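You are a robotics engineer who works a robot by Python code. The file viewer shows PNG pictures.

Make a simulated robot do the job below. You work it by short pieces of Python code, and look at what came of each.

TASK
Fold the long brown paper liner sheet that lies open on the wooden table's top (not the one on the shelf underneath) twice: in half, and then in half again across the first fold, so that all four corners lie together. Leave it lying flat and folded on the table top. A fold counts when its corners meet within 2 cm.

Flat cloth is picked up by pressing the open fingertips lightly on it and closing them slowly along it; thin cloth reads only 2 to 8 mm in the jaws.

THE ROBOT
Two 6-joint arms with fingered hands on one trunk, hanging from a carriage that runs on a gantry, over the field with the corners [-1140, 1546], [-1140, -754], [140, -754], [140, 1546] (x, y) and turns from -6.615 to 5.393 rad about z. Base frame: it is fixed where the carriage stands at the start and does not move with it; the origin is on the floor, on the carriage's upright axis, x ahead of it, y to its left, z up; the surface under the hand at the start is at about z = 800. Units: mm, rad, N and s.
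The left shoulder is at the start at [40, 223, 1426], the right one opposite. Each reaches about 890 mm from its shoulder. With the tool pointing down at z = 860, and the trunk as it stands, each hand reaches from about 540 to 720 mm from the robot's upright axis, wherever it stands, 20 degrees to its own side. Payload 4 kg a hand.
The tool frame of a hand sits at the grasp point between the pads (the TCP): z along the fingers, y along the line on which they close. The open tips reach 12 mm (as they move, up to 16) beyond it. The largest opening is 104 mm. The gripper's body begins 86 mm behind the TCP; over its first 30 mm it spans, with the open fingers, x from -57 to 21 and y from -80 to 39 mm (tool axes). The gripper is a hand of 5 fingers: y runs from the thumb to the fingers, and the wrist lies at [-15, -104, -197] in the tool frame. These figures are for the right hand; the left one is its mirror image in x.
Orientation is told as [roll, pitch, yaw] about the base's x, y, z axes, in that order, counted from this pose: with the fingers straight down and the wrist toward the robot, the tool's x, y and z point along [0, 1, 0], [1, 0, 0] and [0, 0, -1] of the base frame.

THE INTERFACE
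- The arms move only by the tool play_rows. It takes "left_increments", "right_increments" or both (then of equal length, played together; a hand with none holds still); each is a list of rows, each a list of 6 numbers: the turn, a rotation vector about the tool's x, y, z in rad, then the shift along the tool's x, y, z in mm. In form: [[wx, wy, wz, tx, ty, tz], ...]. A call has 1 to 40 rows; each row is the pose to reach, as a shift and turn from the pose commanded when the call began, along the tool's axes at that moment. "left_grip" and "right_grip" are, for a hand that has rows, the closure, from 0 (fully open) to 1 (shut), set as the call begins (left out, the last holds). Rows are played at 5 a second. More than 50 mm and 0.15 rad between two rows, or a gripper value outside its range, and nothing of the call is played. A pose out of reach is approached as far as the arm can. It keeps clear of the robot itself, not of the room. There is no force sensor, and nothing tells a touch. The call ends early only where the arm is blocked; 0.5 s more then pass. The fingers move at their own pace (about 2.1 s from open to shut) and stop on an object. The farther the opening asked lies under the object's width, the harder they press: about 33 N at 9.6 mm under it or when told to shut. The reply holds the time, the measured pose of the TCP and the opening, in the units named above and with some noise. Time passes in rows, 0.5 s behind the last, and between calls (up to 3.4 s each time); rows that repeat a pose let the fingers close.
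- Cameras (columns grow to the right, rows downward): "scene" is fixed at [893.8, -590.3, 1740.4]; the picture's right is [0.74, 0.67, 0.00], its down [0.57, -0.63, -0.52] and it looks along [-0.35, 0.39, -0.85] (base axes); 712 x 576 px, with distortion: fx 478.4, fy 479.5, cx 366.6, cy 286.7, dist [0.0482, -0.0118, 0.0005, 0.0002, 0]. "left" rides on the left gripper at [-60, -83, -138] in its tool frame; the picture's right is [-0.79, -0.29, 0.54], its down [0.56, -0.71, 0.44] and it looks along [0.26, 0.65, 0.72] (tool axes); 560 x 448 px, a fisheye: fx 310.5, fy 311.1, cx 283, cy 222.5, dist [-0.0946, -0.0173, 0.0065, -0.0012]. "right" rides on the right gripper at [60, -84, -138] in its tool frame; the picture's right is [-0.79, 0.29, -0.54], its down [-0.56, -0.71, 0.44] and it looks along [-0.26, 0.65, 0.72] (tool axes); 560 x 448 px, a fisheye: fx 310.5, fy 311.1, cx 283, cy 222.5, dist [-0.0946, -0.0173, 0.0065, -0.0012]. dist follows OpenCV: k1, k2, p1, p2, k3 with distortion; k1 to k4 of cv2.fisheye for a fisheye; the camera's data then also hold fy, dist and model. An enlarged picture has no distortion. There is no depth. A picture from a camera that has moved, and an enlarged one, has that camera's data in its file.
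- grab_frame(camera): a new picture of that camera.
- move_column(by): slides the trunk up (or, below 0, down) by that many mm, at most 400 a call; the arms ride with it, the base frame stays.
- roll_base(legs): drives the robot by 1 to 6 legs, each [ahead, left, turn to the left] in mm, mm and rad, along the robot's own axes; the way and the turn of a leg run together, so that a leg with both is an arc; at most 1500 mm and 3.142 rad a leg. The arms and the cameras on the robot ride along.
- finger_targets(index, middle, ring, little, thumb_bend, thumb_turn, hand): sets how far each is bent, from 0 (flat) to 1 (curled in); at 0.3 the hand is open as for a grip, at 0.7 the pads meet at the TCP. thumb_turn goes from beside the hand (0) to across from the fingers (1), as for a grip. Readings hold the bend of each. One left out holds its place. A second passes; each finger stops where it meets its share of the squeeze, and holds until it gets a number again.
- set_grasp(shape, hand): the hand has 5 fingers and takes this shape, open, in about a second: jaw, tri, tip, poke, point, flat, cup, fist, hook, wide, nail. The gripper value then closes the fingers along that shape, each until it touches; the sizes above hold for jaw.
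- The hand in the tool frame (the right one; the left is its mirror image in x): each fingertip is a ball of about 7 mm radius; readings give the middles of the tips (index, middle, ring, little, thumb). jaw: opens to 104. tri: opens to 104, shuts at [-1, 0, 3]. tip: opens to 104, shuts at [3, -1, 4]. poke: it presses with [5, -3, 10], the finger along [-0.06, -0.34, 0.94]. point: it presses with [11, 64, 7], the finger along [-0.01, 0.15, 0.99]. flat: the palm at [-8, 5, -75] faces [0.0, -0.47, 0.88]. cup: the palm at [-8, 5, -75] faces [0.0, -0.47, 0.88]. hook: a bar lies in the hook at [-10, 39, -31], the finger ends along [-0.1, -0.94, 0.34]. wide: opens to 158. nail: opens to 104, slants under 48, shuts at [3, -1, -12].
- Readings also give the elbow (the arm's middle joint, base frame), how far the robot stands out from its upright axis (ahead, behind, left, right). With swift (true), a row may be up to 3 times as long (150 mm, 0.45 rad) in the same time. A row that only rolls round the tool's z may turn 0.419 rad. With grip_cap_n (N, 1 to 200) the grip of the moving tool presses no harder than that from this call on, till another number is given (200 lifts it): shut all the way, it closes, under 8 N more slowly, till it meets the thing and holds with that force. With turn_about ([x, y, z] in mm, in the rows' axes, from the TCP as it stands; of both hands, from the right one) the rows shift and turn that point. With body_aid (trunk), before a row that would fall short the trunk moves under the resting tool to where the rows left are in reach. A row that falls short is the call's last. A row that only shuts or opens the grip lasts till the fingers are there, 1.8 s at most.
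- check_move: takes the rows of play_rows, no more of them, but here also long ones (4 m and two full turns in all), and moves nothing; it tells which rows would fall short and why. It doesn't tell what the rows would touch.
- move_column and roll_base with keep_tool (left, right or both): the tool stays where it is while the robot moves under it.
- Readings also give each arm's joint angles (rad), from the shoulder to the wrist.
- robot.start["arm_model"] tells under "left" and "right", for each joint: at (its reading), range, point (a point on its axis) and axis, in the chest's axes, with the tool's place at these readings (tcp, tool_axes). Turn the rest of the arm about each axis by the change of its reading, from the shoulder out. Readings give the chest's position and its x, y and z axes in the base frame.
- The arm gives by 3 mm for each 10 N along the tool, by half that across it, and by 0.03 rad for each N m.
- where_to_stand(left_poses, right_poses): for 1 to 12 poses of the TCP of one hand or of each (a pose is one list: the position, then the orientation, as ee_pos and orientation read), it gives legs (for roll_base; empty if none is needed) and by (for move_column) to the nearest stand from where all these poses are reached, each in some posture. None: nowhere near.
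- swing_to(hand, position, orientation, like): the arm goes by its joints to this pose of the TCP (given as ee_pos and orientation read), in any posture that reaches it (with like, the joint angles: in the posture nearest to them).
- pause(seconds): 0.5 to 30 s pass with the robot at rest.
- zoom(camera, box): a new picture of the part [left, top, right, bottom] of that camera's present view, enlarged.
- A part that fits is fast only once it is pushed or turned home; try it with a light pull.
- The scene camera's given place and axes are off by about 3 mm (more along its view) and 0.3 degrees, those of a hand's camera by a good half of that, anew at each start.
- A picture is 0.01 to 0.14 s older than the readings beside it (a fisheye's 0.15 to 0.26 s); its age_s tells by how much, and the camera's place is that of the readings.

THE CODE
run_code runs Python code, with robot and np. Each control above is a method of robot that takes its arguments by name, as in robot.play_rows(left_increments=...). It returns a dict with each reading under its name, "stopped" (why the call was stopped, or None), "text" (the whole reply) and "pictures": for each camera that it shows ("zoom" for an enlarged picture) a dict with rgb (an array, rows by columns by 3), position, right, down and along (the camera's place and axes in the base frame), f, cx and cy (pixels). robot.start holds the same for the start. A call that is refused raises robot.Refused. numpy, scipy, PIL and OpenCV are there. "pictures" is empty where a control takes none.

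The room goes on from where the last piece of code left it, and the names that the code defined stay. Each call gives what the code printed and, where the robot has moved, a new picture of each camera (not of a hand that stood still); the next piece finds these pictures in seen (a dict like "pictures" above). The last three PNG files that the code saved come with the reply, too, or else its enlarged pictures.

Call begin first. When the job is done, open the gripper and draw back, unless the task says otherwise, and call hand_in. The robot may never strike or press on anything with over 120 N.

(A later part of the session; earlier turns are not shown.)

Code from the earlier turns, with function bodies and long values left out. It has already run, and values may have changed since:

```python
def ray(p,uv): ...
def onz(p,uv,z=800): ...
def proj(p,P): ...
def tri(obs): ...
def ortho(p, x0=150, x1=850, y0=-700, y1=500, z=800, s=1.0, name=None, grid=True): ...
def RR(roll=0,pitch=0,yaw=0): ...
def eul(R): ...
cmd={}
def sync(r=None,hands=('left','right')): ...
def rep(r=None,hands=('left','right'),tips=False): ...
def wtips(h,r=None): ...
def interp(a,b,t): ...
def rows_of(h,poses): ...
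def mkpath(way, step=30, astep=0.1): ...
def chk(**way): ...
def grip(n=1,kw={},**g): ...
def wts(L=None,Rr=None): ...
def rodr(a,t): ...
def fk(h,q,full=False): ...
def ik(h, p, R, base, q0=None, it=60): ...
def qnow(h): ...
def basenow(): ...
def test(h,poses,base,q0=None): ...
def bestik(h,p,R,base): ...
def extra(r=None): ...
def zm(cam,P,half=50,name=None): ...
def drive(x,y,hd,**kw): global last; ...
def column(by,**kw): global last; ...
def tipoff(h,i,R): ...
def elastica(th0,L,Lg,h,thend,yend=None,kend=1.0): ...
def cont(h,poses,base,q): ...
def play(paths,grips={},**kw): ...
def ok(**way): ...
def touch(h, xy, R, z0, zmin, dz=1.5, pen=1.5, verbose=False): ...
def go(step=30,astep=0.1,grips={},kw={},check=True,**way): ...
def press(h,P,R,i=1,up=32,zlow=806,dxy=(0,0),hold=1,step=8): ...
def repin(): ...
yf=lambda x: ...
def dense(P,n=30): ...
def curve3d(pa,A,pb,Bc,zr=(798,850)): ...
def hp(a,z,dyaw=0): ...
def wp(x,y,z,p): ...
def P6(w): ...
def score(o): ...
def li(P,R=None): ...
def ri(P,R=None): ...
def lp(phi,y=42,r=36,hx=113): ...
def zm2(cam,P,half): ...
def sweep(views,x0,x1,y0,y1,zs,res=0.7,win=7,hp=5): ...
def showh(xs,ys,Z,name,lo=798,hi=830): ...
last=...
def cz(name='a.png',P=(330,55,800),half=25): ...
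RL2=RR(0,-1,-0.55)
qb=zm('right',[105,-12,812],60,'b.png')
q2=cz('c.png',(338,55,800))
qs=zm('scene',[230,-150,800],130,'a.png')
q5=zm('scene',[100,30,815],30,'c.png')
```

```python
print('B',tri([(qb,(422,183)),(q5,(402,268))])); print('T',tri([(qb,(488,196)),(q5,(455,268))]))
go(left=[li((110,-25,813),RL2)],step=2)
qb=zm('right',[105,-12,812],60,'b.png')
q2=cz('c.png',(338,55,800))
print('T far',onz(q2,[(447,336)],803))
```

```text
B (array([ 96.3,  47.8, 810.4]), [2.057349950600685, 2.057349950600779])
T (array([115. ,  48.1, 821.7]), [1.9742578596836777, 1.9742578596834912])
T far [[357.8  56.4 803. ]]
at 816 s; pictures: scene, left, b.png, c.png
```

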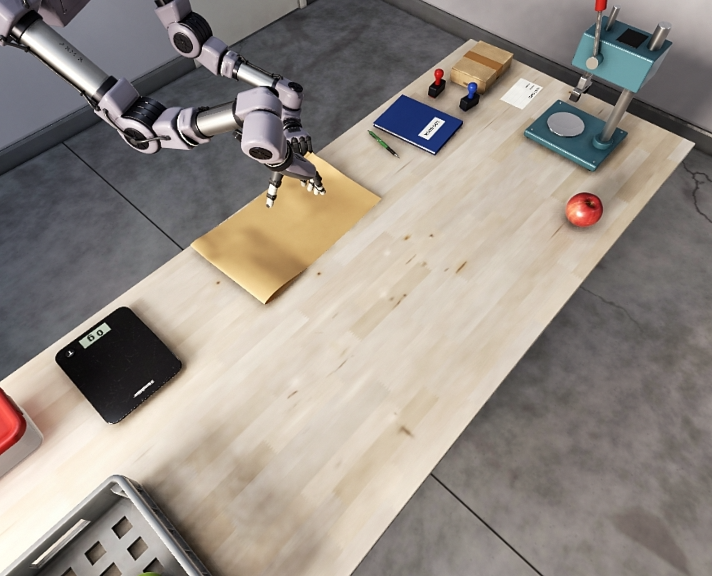

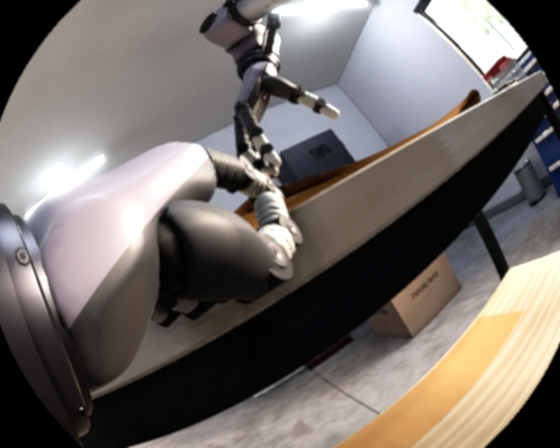

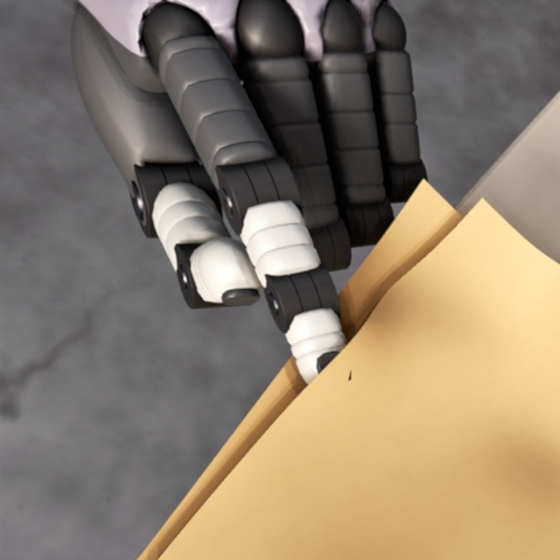

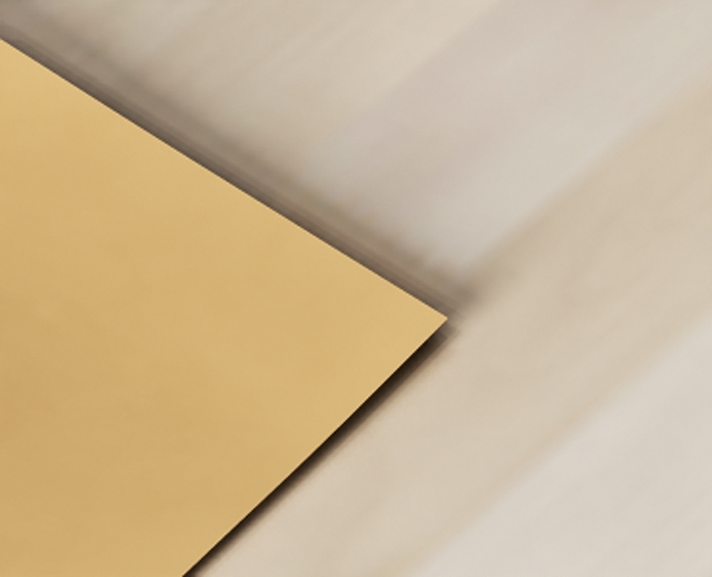

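```python
go(left=[li((95,-22,813),RL2)],step=3)
go(left=[li((60,0,830),RL2),li((30,30,870),RL2)],step=15)
qb=zm('right',[105,-12,812],60,'b.png')
q2=cz('c.png',(338,55,800))
qs=zm('scene',[230,-150,800],130)
ortho(qs,50,450,-450,150,s=1.6,name='a.png')
```

```text
at 823 s; pictures: scene, left, b.png, c.png, a.png
```

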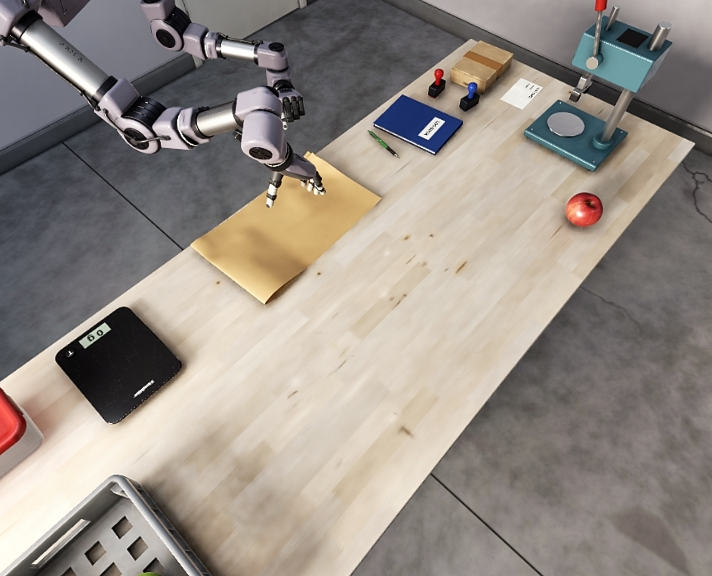

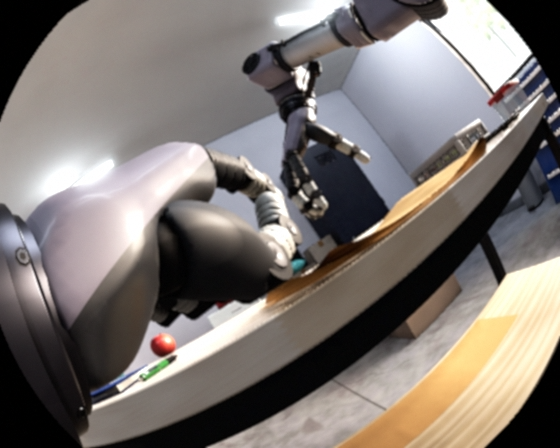

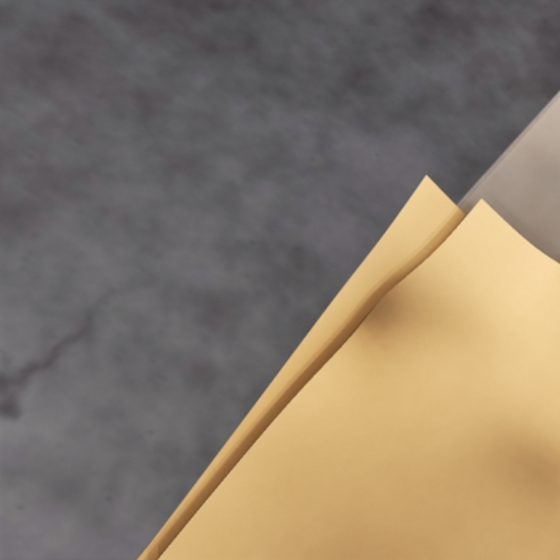

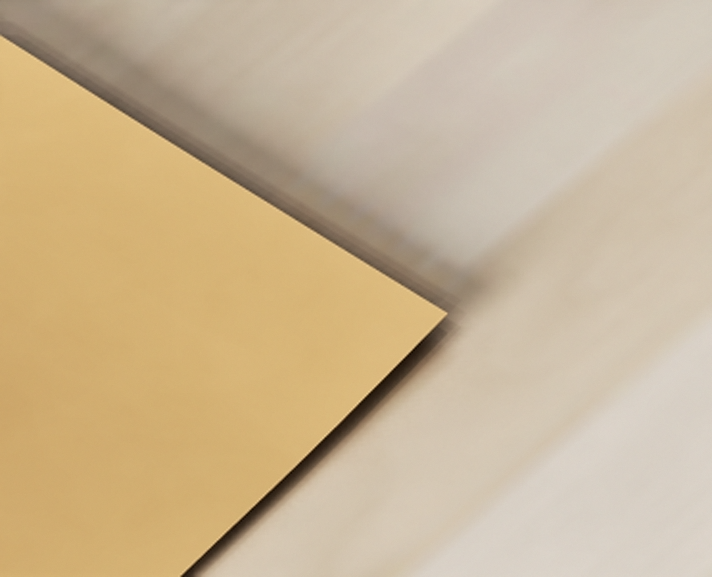

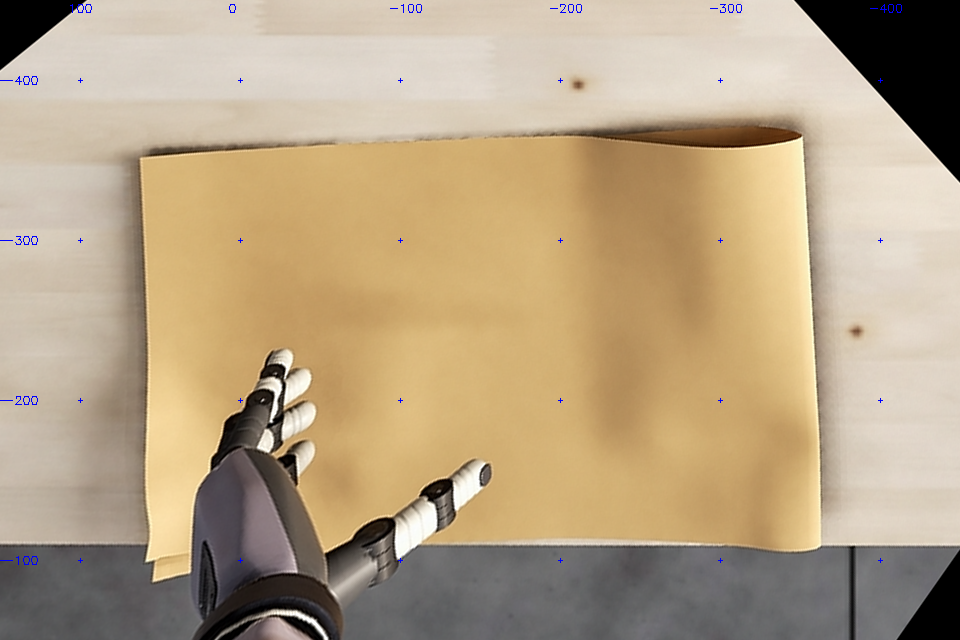

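```python
print(cmd['left'][0])
w=[(np.array([0,80,920.]),RR(0,-0.6,-0.4)),(np.array([0,100,960.]),RR(0,-0.1,-0.2))]
print(ok(left=w))
go(left=w)
last=robot.set_grasp(shape='flat',hand='left'); 
print(last['left_fingertips'],last['left_bend'])
drive(-260,-150,0.5)
print(ok(right=[ri((372,5,850)),ri((372,5,808)),ri((345,5,808))]))
```

```text
[  6.6  58.7 816.5]
left hand would fall short: row 2 (row 2: the arm would meet the robot's body; short by 44.0 mm and 0.524 rad; another posture of the arm reaches the last pose; with body_aid the robot looks for a pla
left hand would fall short: row 2 (row 2: the arm would meet the robot's body; short by 44.0 mm and 0.524 rad; another posture of the arm reaches the last pose; with body_aid the robot looks for a pla
Traceback (most recent call last):
  File "code138", line 5, in <module>
    go(left=w)
    ~~^^^^^^^^
  File "code36", line 6, in go
    if 'every row' not in t: print(t); raise RuntimeError('not in reach')
                                       ^^^^^^^^^^^^^^^^^^^^^^^^^^^^^^^^^^
RuntimeError: not in reach
at 826 s; pictures: scene
```

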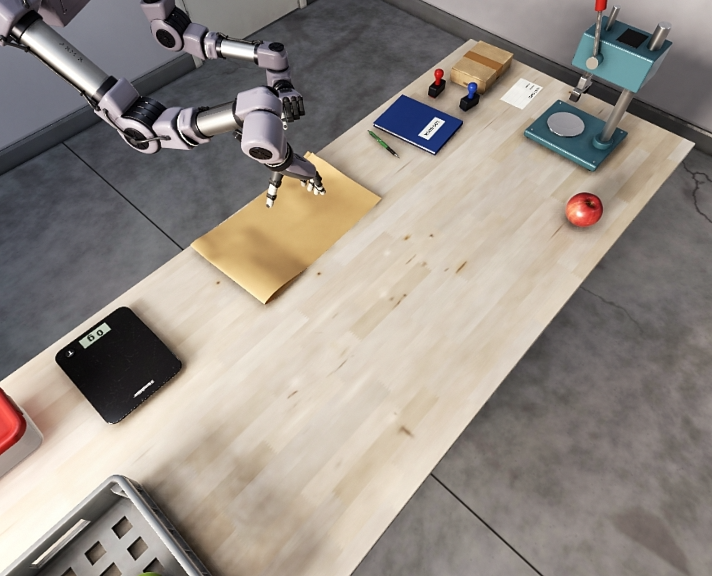

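```python
for w in ([(np.array([0,100,900.]),RR(0,-0.7,-0.4)),(np.array([0,220,920.]),RR(0,-0.2,0.0))],
          [(np.array([0,120,900.]),RR(0,-0.7,-0.4)),(np.array([30,280,920.]),RR(0,-0.2,0.2))],
          [(np.array([0,120,900.]),RR(0,-0.7,-0.4))]):
    t=ok(left=w); print(t)
    if 'every' in t: go(left=w); break
last=robot.set_grasp(shape='flat',hand='left'); 
print(last['left_fingertips'],last['left_bend'],qnow('left'))
rep(tips=True)
```

```text
every row is in reach
[[-14.5, 94.9, -23.4], [10.2, 103.1, -15.9], [34.7, 93.1, -18.5], [57.0, 66.4, -28.1], [-43.3, 55.1, -46.5]] [0.01, 0.03, 0.04, 0.15, 0.33, 0.04] [ 0.2 -0.1  1.9  0.3 -1.4 -0.5]
left [ -0.5 220.4 918.9] d [-0.5  0.4 -1.1] ori [-0.001, -0.197, 0.0] w 96.0 bend [0.01, 0.03, 0.04, 0.15, 0.33, 0.04]
   tips [[88.0, 205.9, 960.4], [97.5, 230.6, 954.7], [87.2, 255.1, 955.2], [59.1, 277.4, 959.4], [44.4, 177.1, 975.3]]
right [ 231.  -136.3  893. ] d [0.1 0.2 0.1] ori [0.052, 0.25, 1.579] w 93.9 bend [0.31, 0.3, 0.3, 0.31, 0.35, 0.97]
   tips [[219.0, -80.9, 877.0], [240.4, -80.3, 875.3], [260.9, -79.1, 877.1], [286.6, -80.8, 894.8], [230.5, -194.0, 906.6]]
at 832 s; pictures: scene, left
```

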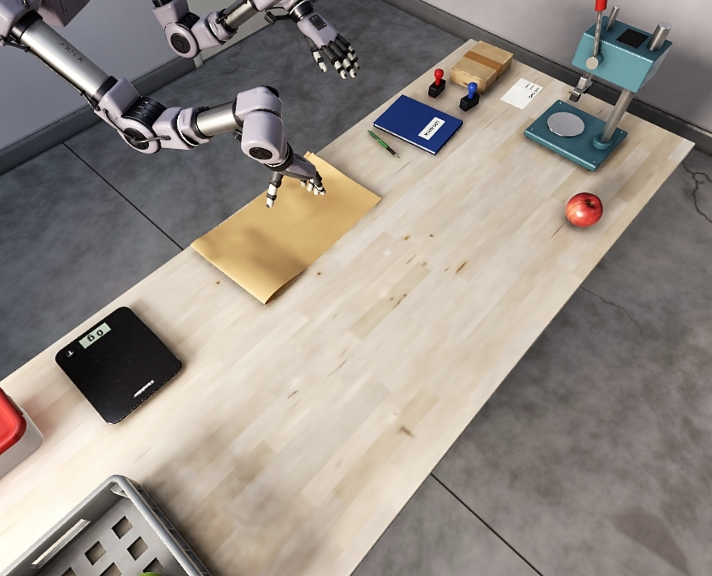

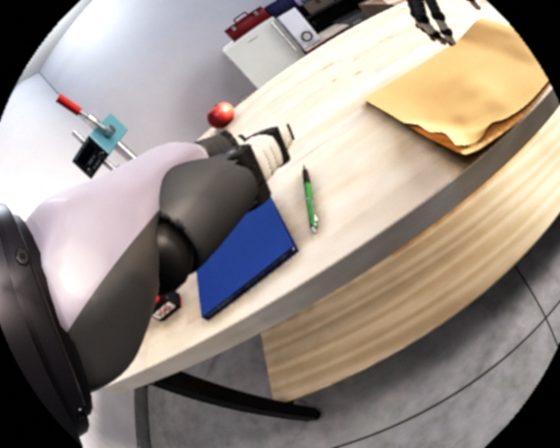

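```python
drive(-270,-170,0.5)
print(ok(right=[ri((372,5,850)),ri((372,5,808)),ri((345,5,808))]))
qa=zm('left',[345,55,805],30,'a.png')
qa2=zm('left',[110,50,812],40,'b.png')
```

```text
base [-271.0, -166.8, 0.497] [-274.9, -168.6, 1284.4] None
every row is in reach
at 836 s; pictures: scene, right, left, a.png, b.png
```

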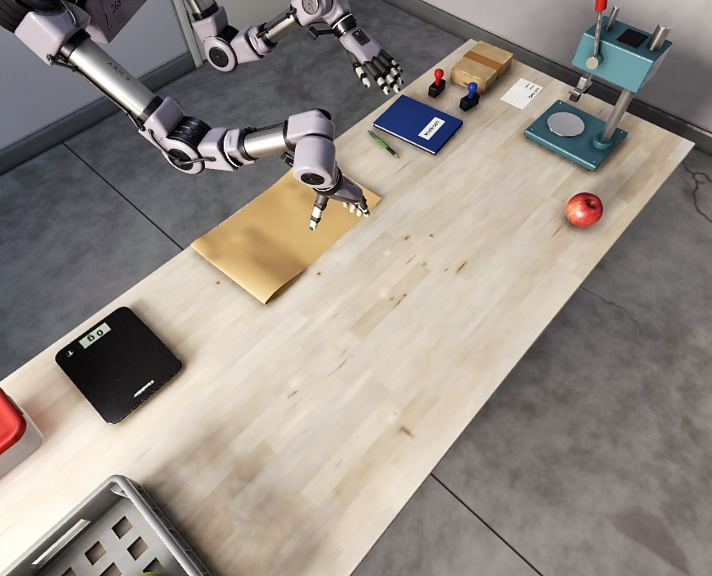

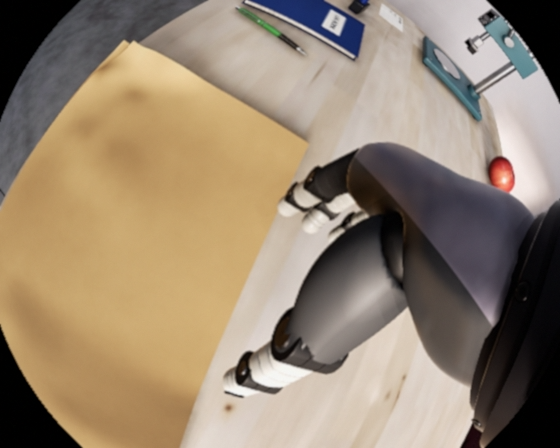

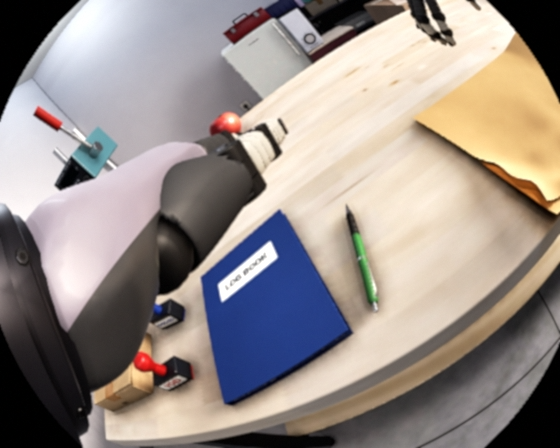

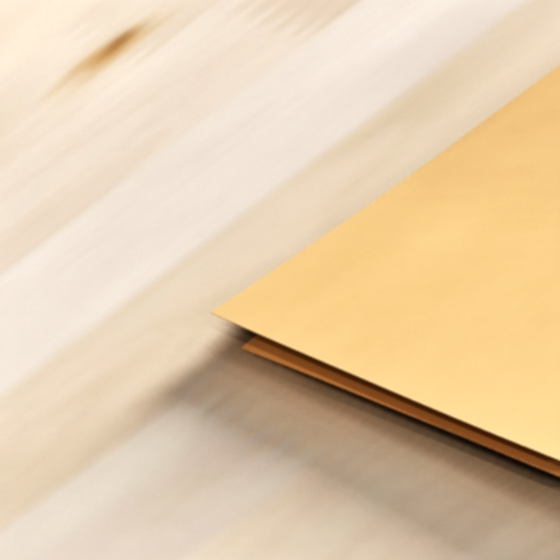

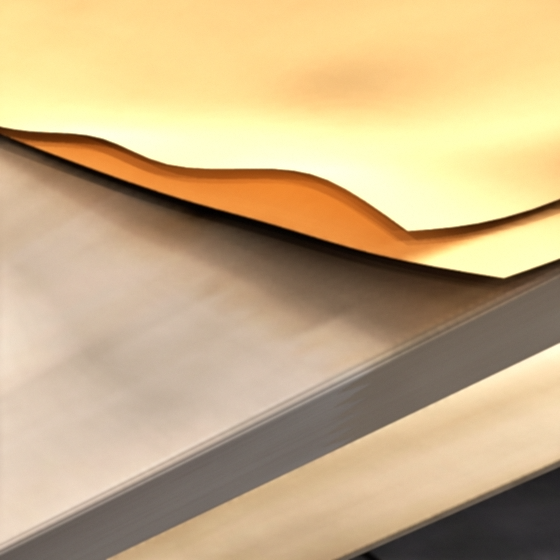

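```python
qb=zm('right',[350,55,805],30,'b.png')
print(onz(qa,[(213,313)],808),onz(qa,[(243,348)],802),onz(qa,[(243,348)],805))
qb2=zm('right',[105,48,815],30,'c.png')
```

```text
[[347.7  61.  808. ]] [[340.4  61.1 802. ]] [[336.3  62.7 805. ]]
at 839 s; pictures: b.png, c.png
```

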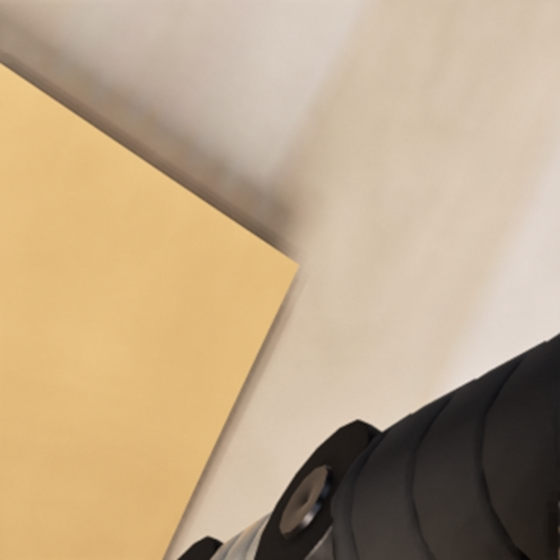

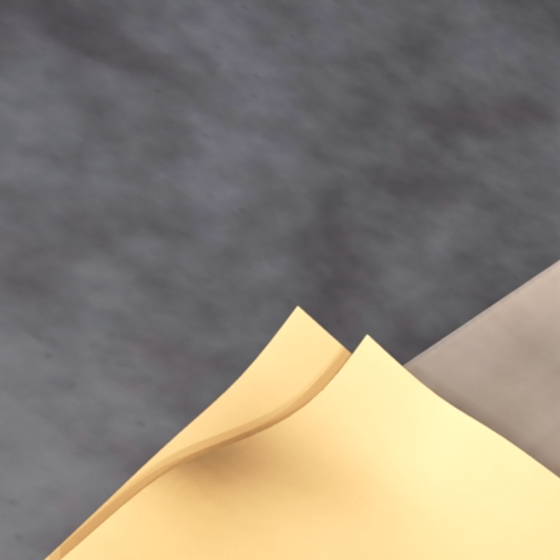

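```python
print('Tfar',tri([(qa,(213,313)),(qb,(299,265))]))
print('Bnear',tri([(qa2,(504,278)),(qb2,(297,306))]),'Tnear',tri([(qa2,(410,231)),(qb2,(367,335))]))
```

```text
Tfar (array([350.2,  60.3, 806.6]), [0.31628920033869995, 0.31628920033872443])
Bnear (array([ 96.6,  42.8, 821.4]), [1.290728277388354, 1.2907282773883604]) Tnear (array([112.7,  43.9, 825.7]), [1.3975789679394164, 1.3975789679394603])
at 839 s; pictures: none, as the robot has not moved
```

```python
go(right=[ri((368,30,860))]); go(right=[ri((368,30,809))],step=12)
rep(hands=('right',),tips=True)
t=wtips('right')[0]; corr=np.array([368,30,809])-t; print(corr)
go(right=[ri(np.array((360,30,808.5))+corr)],step=3)
go(right=[ri(np.array((351,30,808.5))+corr)],step=2)
rep(hands=('right',),tips=True)
qa=zm('left',[345,55,805],30,'a.png')
print(onz(qa,[(213,313)],808))
```

```text
right [380.4 -27.  822.3] d [1.9 0.4 0.5] ori [-0.118, 0.147, 1.576] w 93.9 bend [0.31, 0.3, 0.3, 0.31, 0.35, 0.97]
   tips [[369.1, 29.5, 810.2], [390.4, 30.8, 812.1], [410.2, 32.2, 817.5], [432.8, 29.2, 839.0], [380.0, -85.9, 829.7]]
[-1.1  0.5 -1.2]
right [361.1 -28.  820.2] d [ 0.7 -1.1  0.1] ori [-0.118, 0.147, 1.576] w 93.9 bend [0.31, 0.3, 0.3, 0.31, 0.35, 0.97]
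   tips [[349.8, 28.5, 808.1], [371.1, 29.8, 810.0], [390.9, 31.2, 815.4], [413.5, 28.2, 836.9], [360.7, -86.9, 827.6]]
[[348.   60.8 808. ]]
at 847 s; pictures: scene, right, a.png
```

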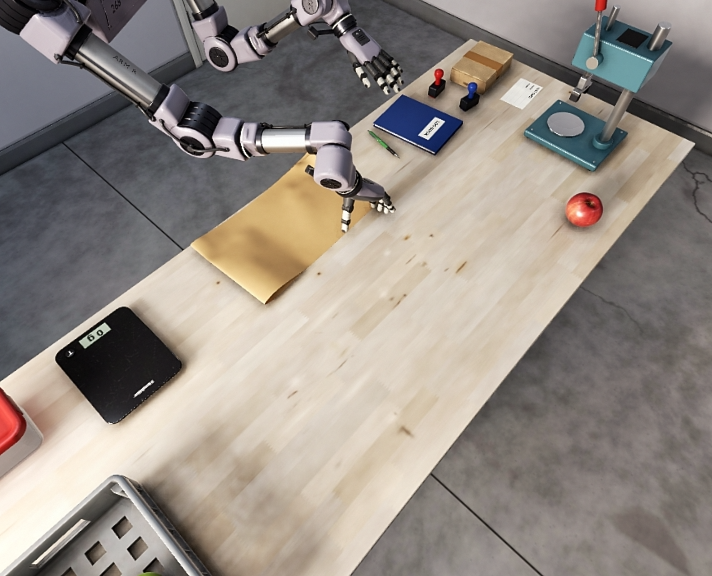

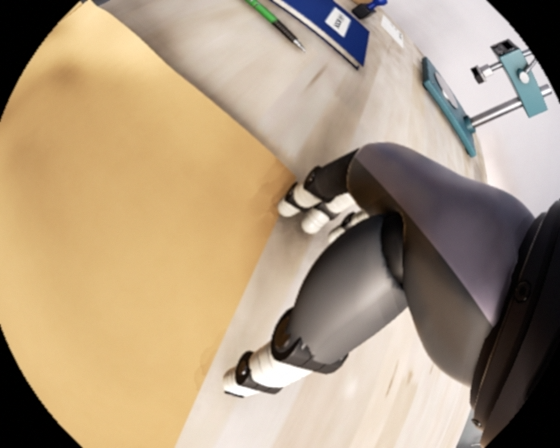

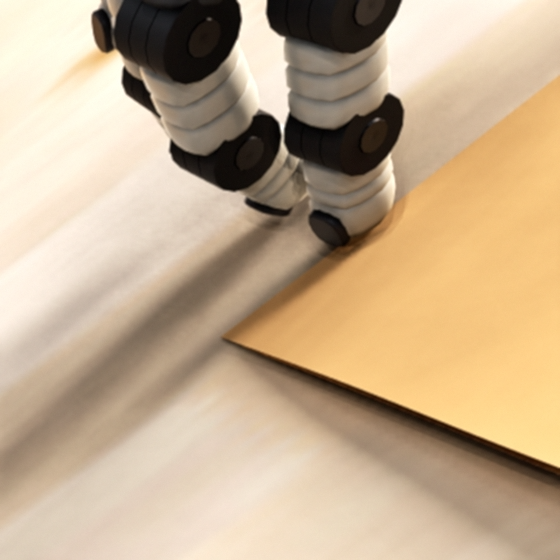

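```python
print(onz(qa,[(222,339)],803),onz(qa,[(222,339)],802))
go(right=[ri(np.array((350,30,807.3))+corr)],step=2)
go(right=[ri(np.array((345,30,807.3))+corr)],step=1.5)
rep(hands=('right',),tips=True)
qa=zm('left',[345,55,805],30,'a.png')
```

```text
[[346.   61.8 803. ]] [[347.4  61.3 802. ]]
right [355.6 -27.  818.3] d [ 1.2 -0.1 -0.6] ori [-0.12, 0.146, 1.573] w 96.9 bend [0.3, 0.3, 0.3, 0.31, 0.35, 0.97]
   tips [[345.5, 31.8, 805.2], [365.7, 30.8, 808.2], [385.6, 32.1, 813.6], [408.1, 29.1, 835.1], [355.0, -85.9, 825.6]]
at 851 s; pictures: scene, right, a.png
```

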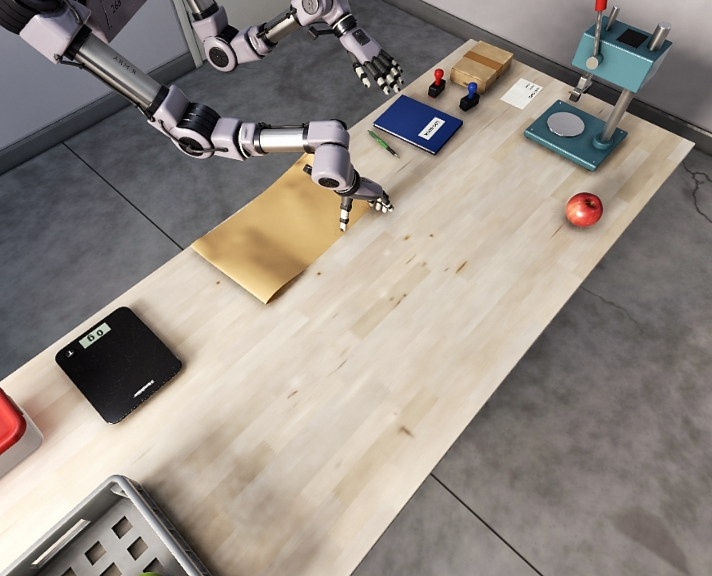

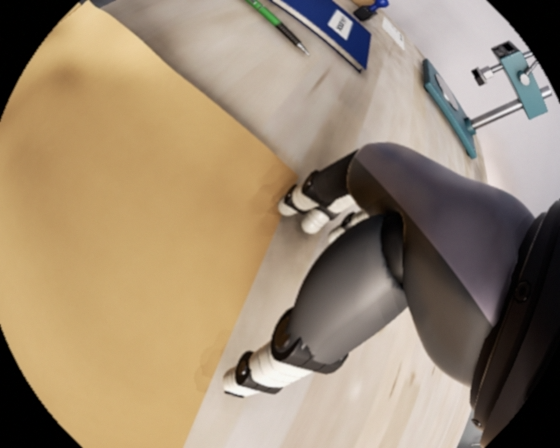

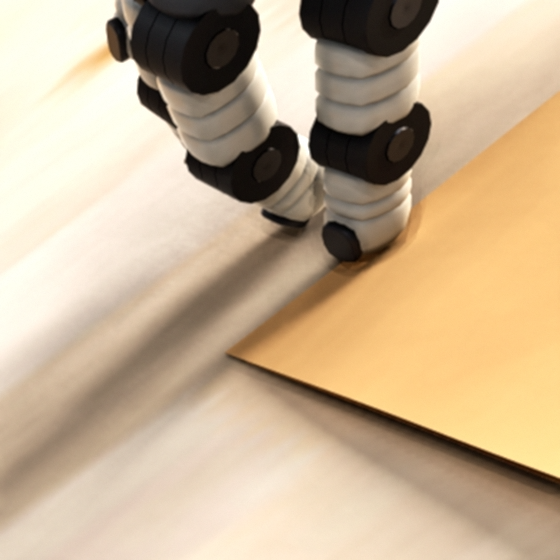

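```python
print(onz(qa,[(226,355)],802))
go(right=[ri((345,30,835))],step=6)
qa=zm('left',[340,58,803],16,'a.png')
qa2=zm('left',[110,50,812],40,'b.png')
qs=zm('scene',[230,-150,800],130)
ortho(qs,50,450,-450,150,s=1.6,name='c.png')
```

```text
[[342.8  63.6 802. ]]
at 857 s; pictures: scene, right, a.png, b.png, c.png
```

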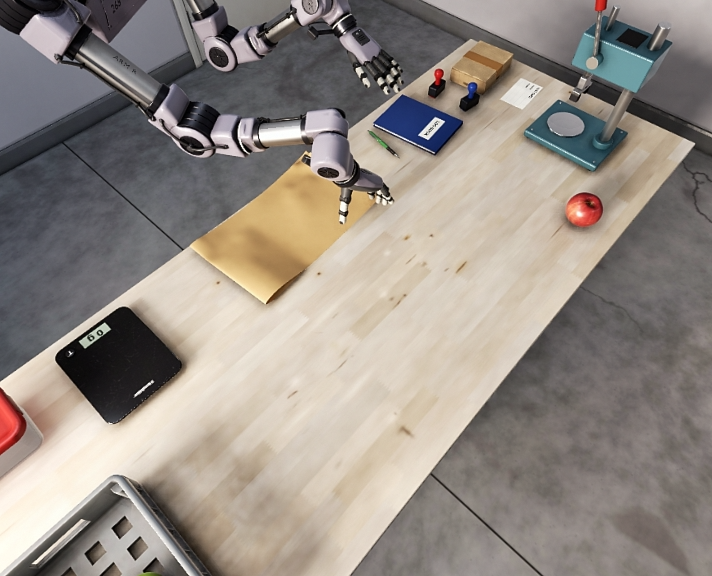

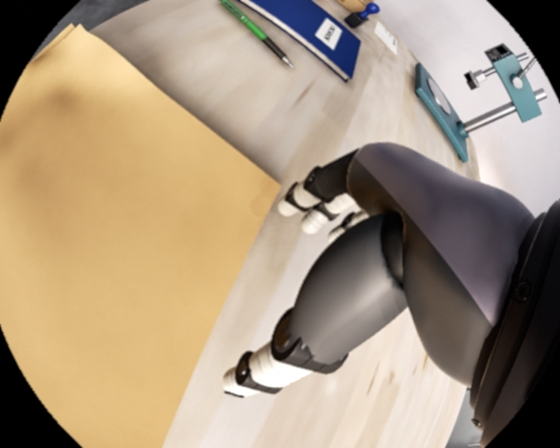

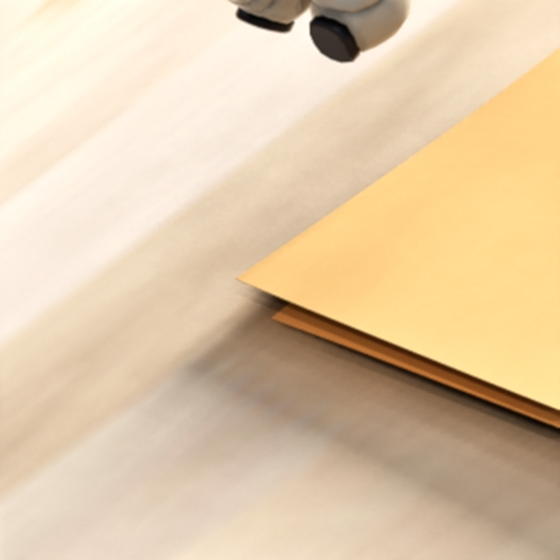

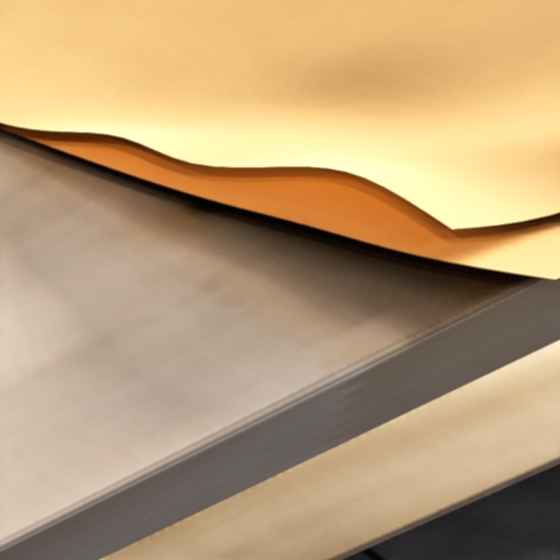

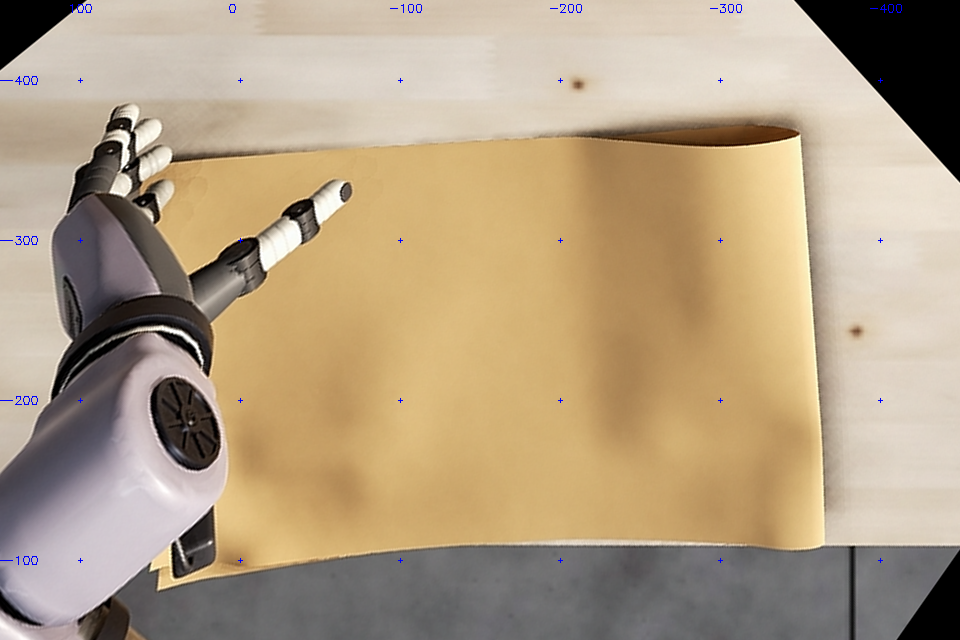

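```python
print(onz(qa,[(237,280)],806.6),onz(qa,[(272,319)],802))
```

```text
[[344.8  61.2 806.6]] [[336.   61.7 802. ]]
at 857 s; pictures: none, as the robot has not moved
```

```python
go(right=[ri((360,52,835))],step=15); go(right=[ri((360,52,808))],step=8)
t=wtips('right')[0]; corr=np.array([360,52,808])-t; print(corr)
go(right=[ri(np.array((356,52,806.5))+corr)],step=3)
rep(hands=('right',),tips=True)
qa0=zm('left',[340,58,803],16,'a.png')
go(right=[ri(np.array((347,52,806.5))+corr)],step=2)
rep(hands=('right',),tips=True)
qa=zm('left',[340,58,803],16,'b.png')
```

```text
[-2.3  1.   0. ]
right [365.8  -4.9 818.7] d [ 1.6 -0.5 -0.6] ori [-0.121, 0.145, 1.575] w 95.1 bend [0.31, 0.3, 0.3, 0.31, 0.35, 0.97]
   tips [[355.5, 51.8, 805.8], [375.6, 54.1, 807.7], [395.7, 54.3, 814.1], [418.2, 51.3, 835.6], [365.3, -63.8, 826.0]]
right [357.2  -4.  819.3] d [ 2.   0.4 -0. ] ori [-0.121, 0.145, 1.575] w 95.1 bend [0.31, 0.3, 0.3, 0.31, 0.35, 0.97]
   tips [[346.9, 52.7, 806.4], [367.0, 55.0, 808.3], [387.1, 55.2, 814.7], [409.6, 52.2, 836.2], [356.7, -62.9, 826.6]]
at 865 s; pictures: scene, right, a.png, b.png
```

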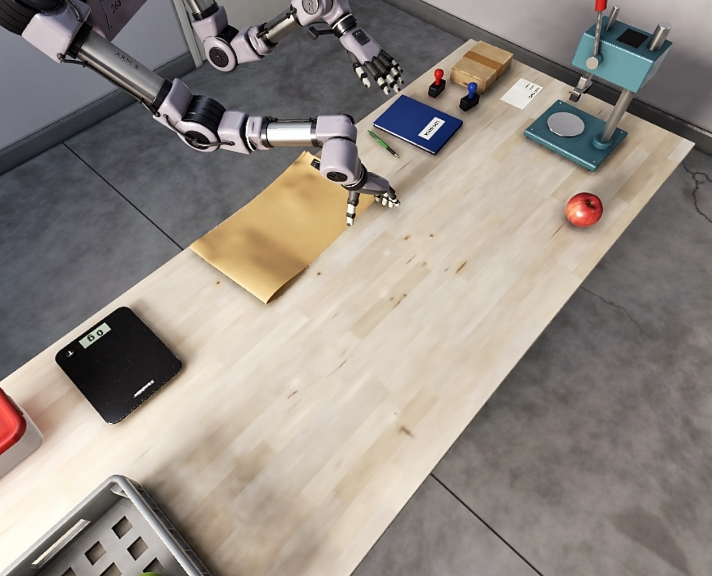

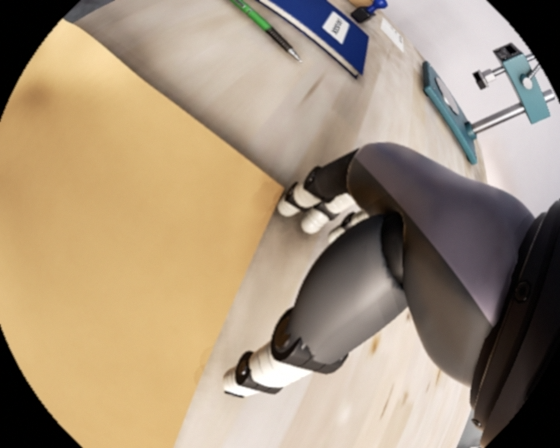

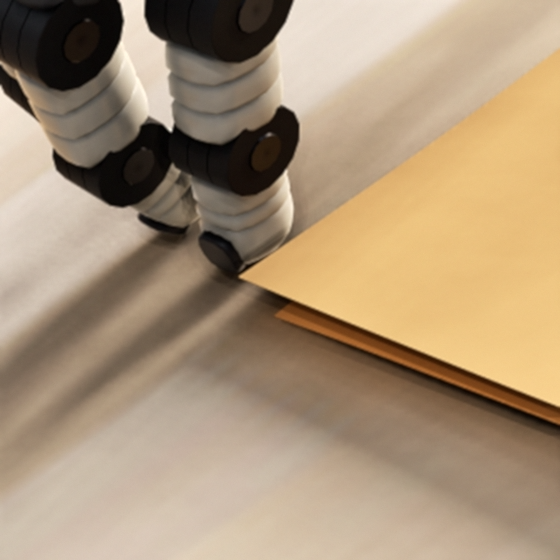

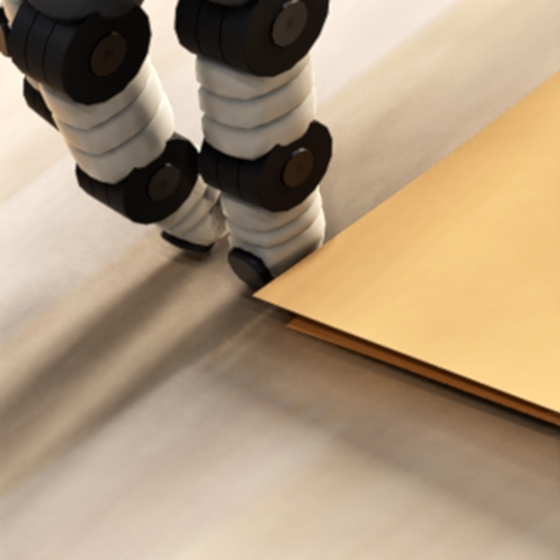

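```python
print(onz(qa0,[(240,277)],806.6),onz(qa0,[(275,316)],802))
print(onz(qa,[(253,296)],806.6),onz(qa,[(287,326)],802))
go(right=[ri(np.array((341,52,806.5))+corr)],step=2)
qa=zm('left',[340,58,803],16,'b.png')
qs=zm('scene',[360,-320,805],40,'a.png')
```

```text
[[344.7  61.  806.6]] [[335.8  61.6 802. ]]
[[337.9  63.  806.6]] [[331.5  62.2 802. ]]
at 869 s; pictures: scene, right, b.png, a.png
```

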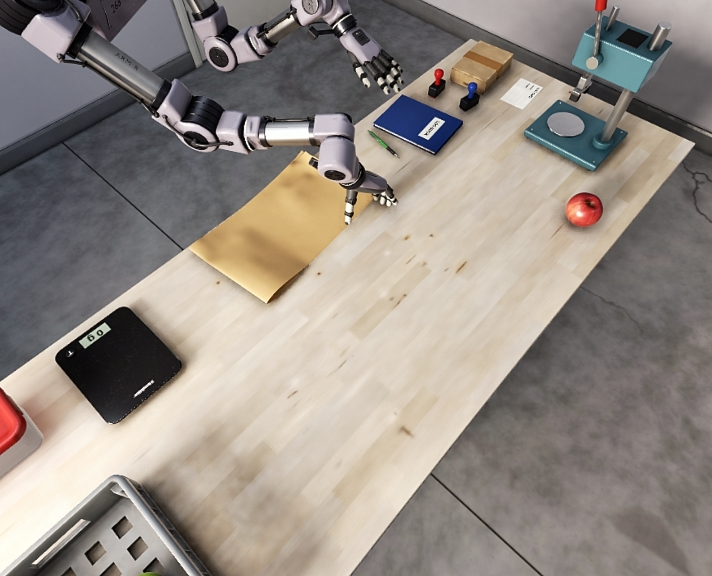

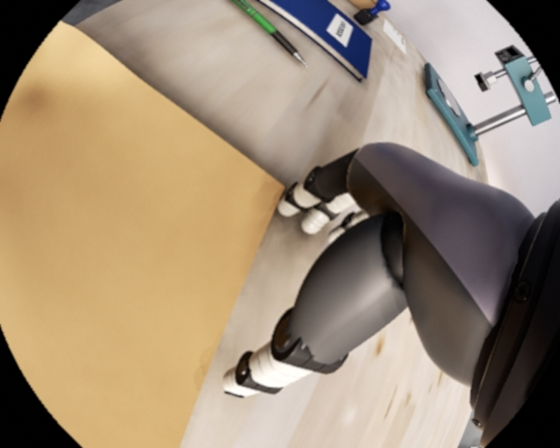

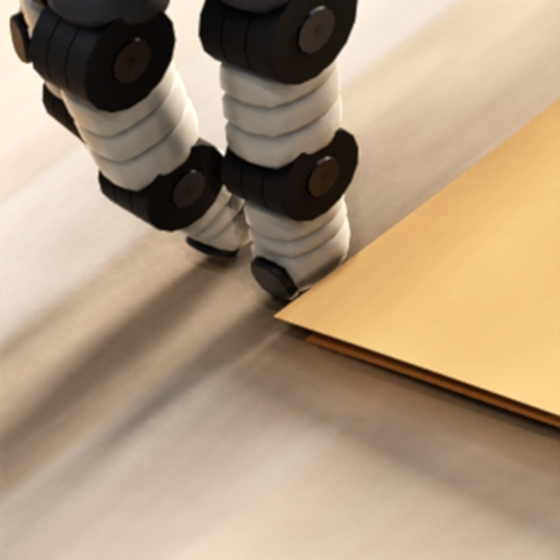

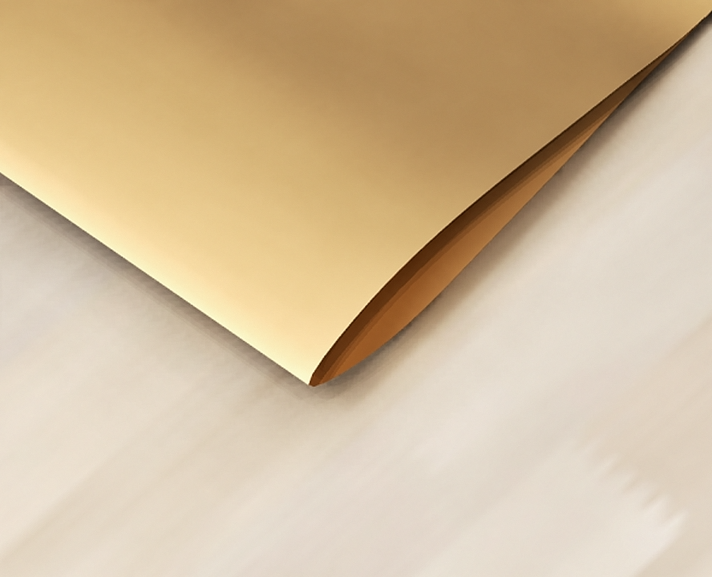

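```python
print(onz(qa,[(274,317)],806.),onz(qa,[(306,341)],802))
go(right=[ri(np.array((331,52,806.5))+corr)],step=2)
qa=zm('left',[325,60,803],16,'b.png')
qs=zm('scene',[230,-150,800],130)
ortho(qs,20,420,-450,150,s=1.6,name='c.png')
```

```text
[[330.1  64.1 806. ]] [[324.8  62.9 802. ]]
at 873 s; pictures: scene, right, b.png, c.png
```

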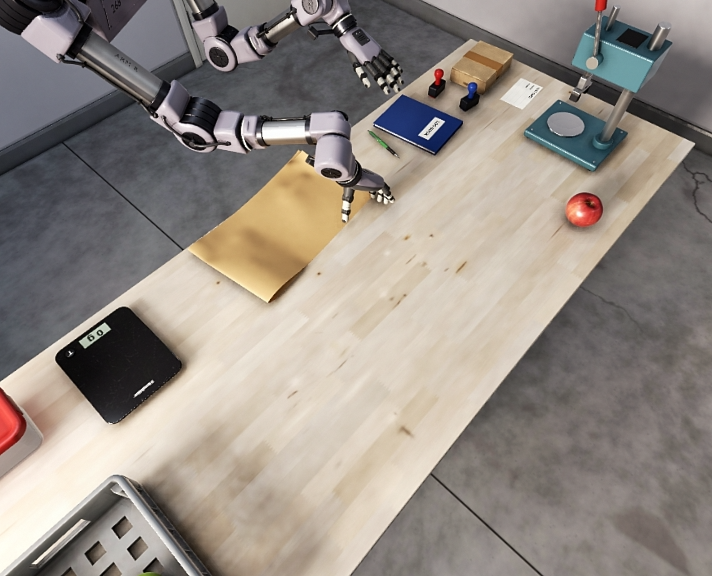

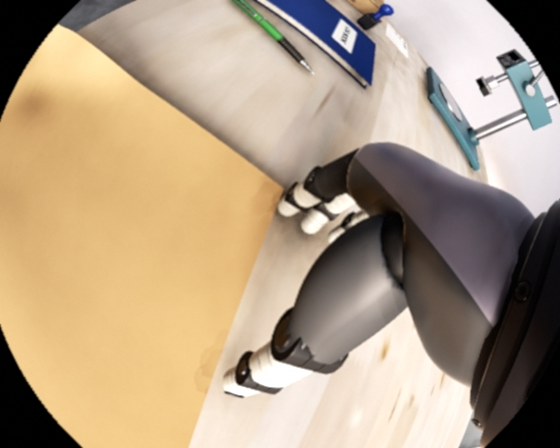

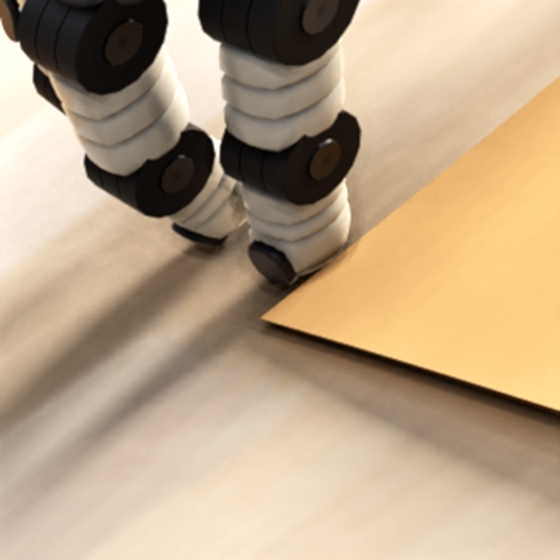

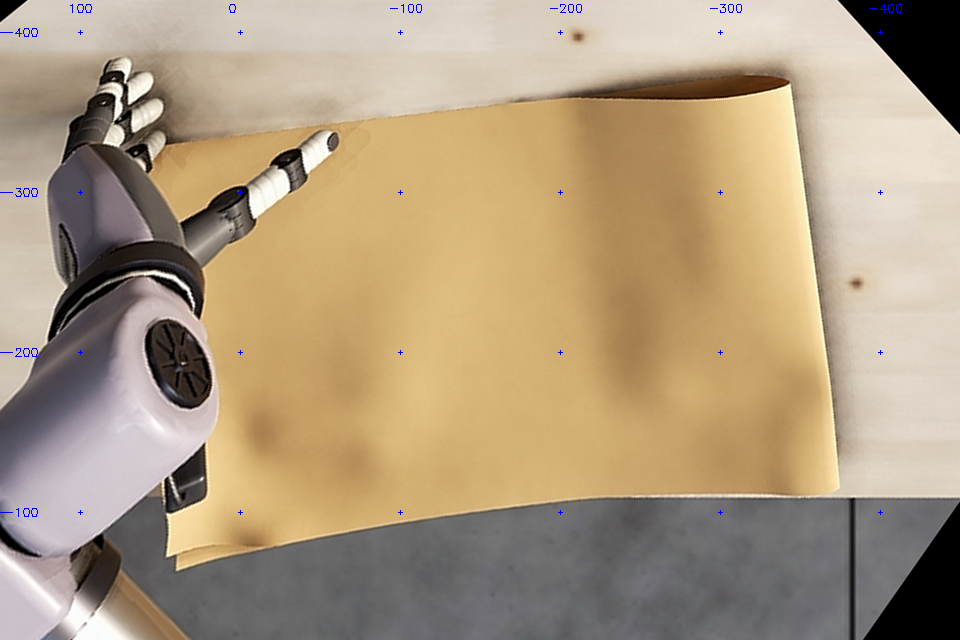

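```python
go(right=[ri((337,52,812))],step=4); go(right=[ri((350,-40,880))],step=20)
qa=zm('left',[320,62,803],16,'a.png')
qb=zm('right',[320,62,803],20,'b.png')
qs=zm('scene',[320,62,803],16,'c.png')
```

```text
at 880 s; pictures: scene, right, a.png, b.png, c.png
```

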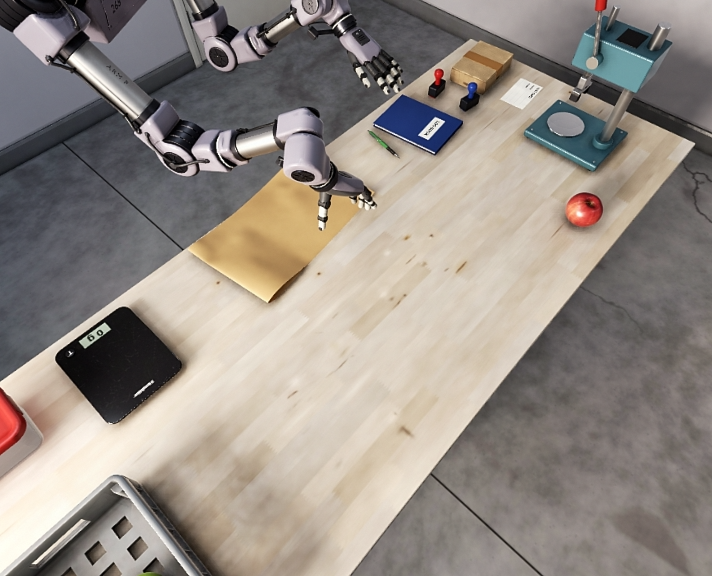

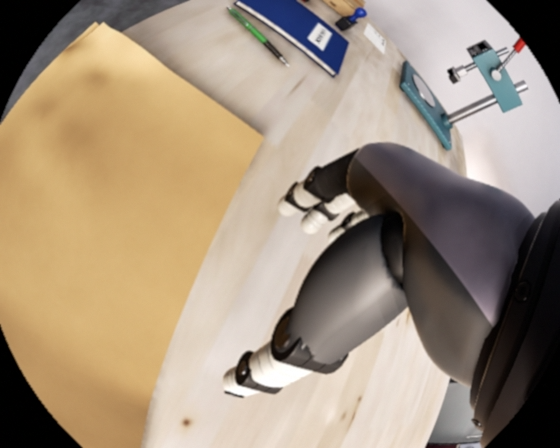

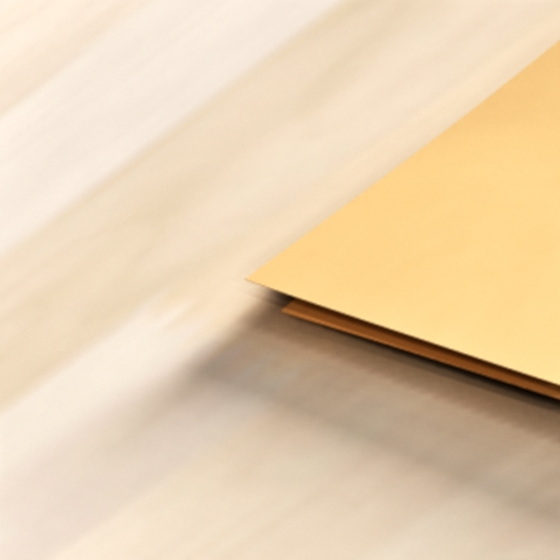

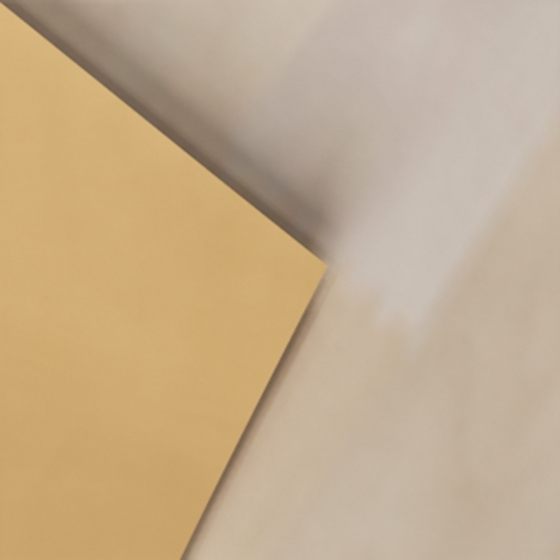

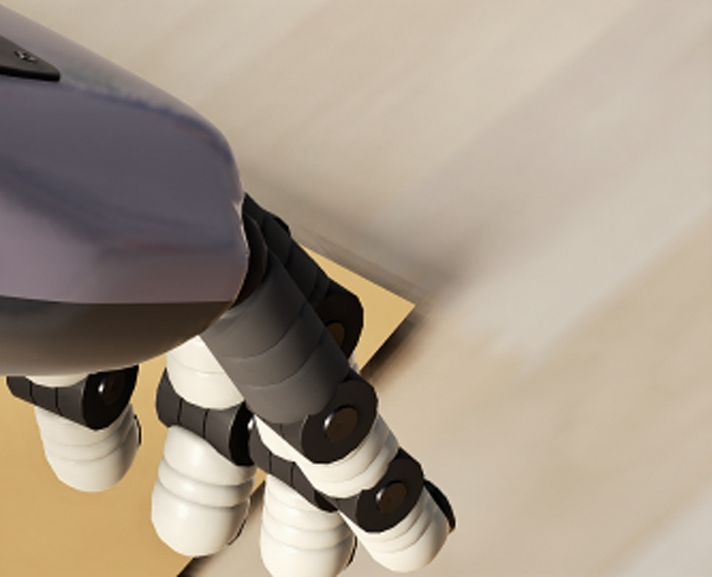

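```python
print(tri([(qa,(246,279)),(qb,(329,265))]),onz(qa,[(281,312)],802),onz(qa,[(281,312)],803))
print(tri([(qa,(246,279)),(qs,(416,305))]))
```

```text
(array([322. ,  65.2, 808.1]), [0.6643695429523685, 0.6643695429523079]) [[316.3  63.8 802. ]] [[315.1  64.3 803. ]]
(array([327.5,  63.4, 803.8]), [0.9323921245620549, 0.9323921245621816])
at 880 s; pictures: none, as the robot has not moved
```

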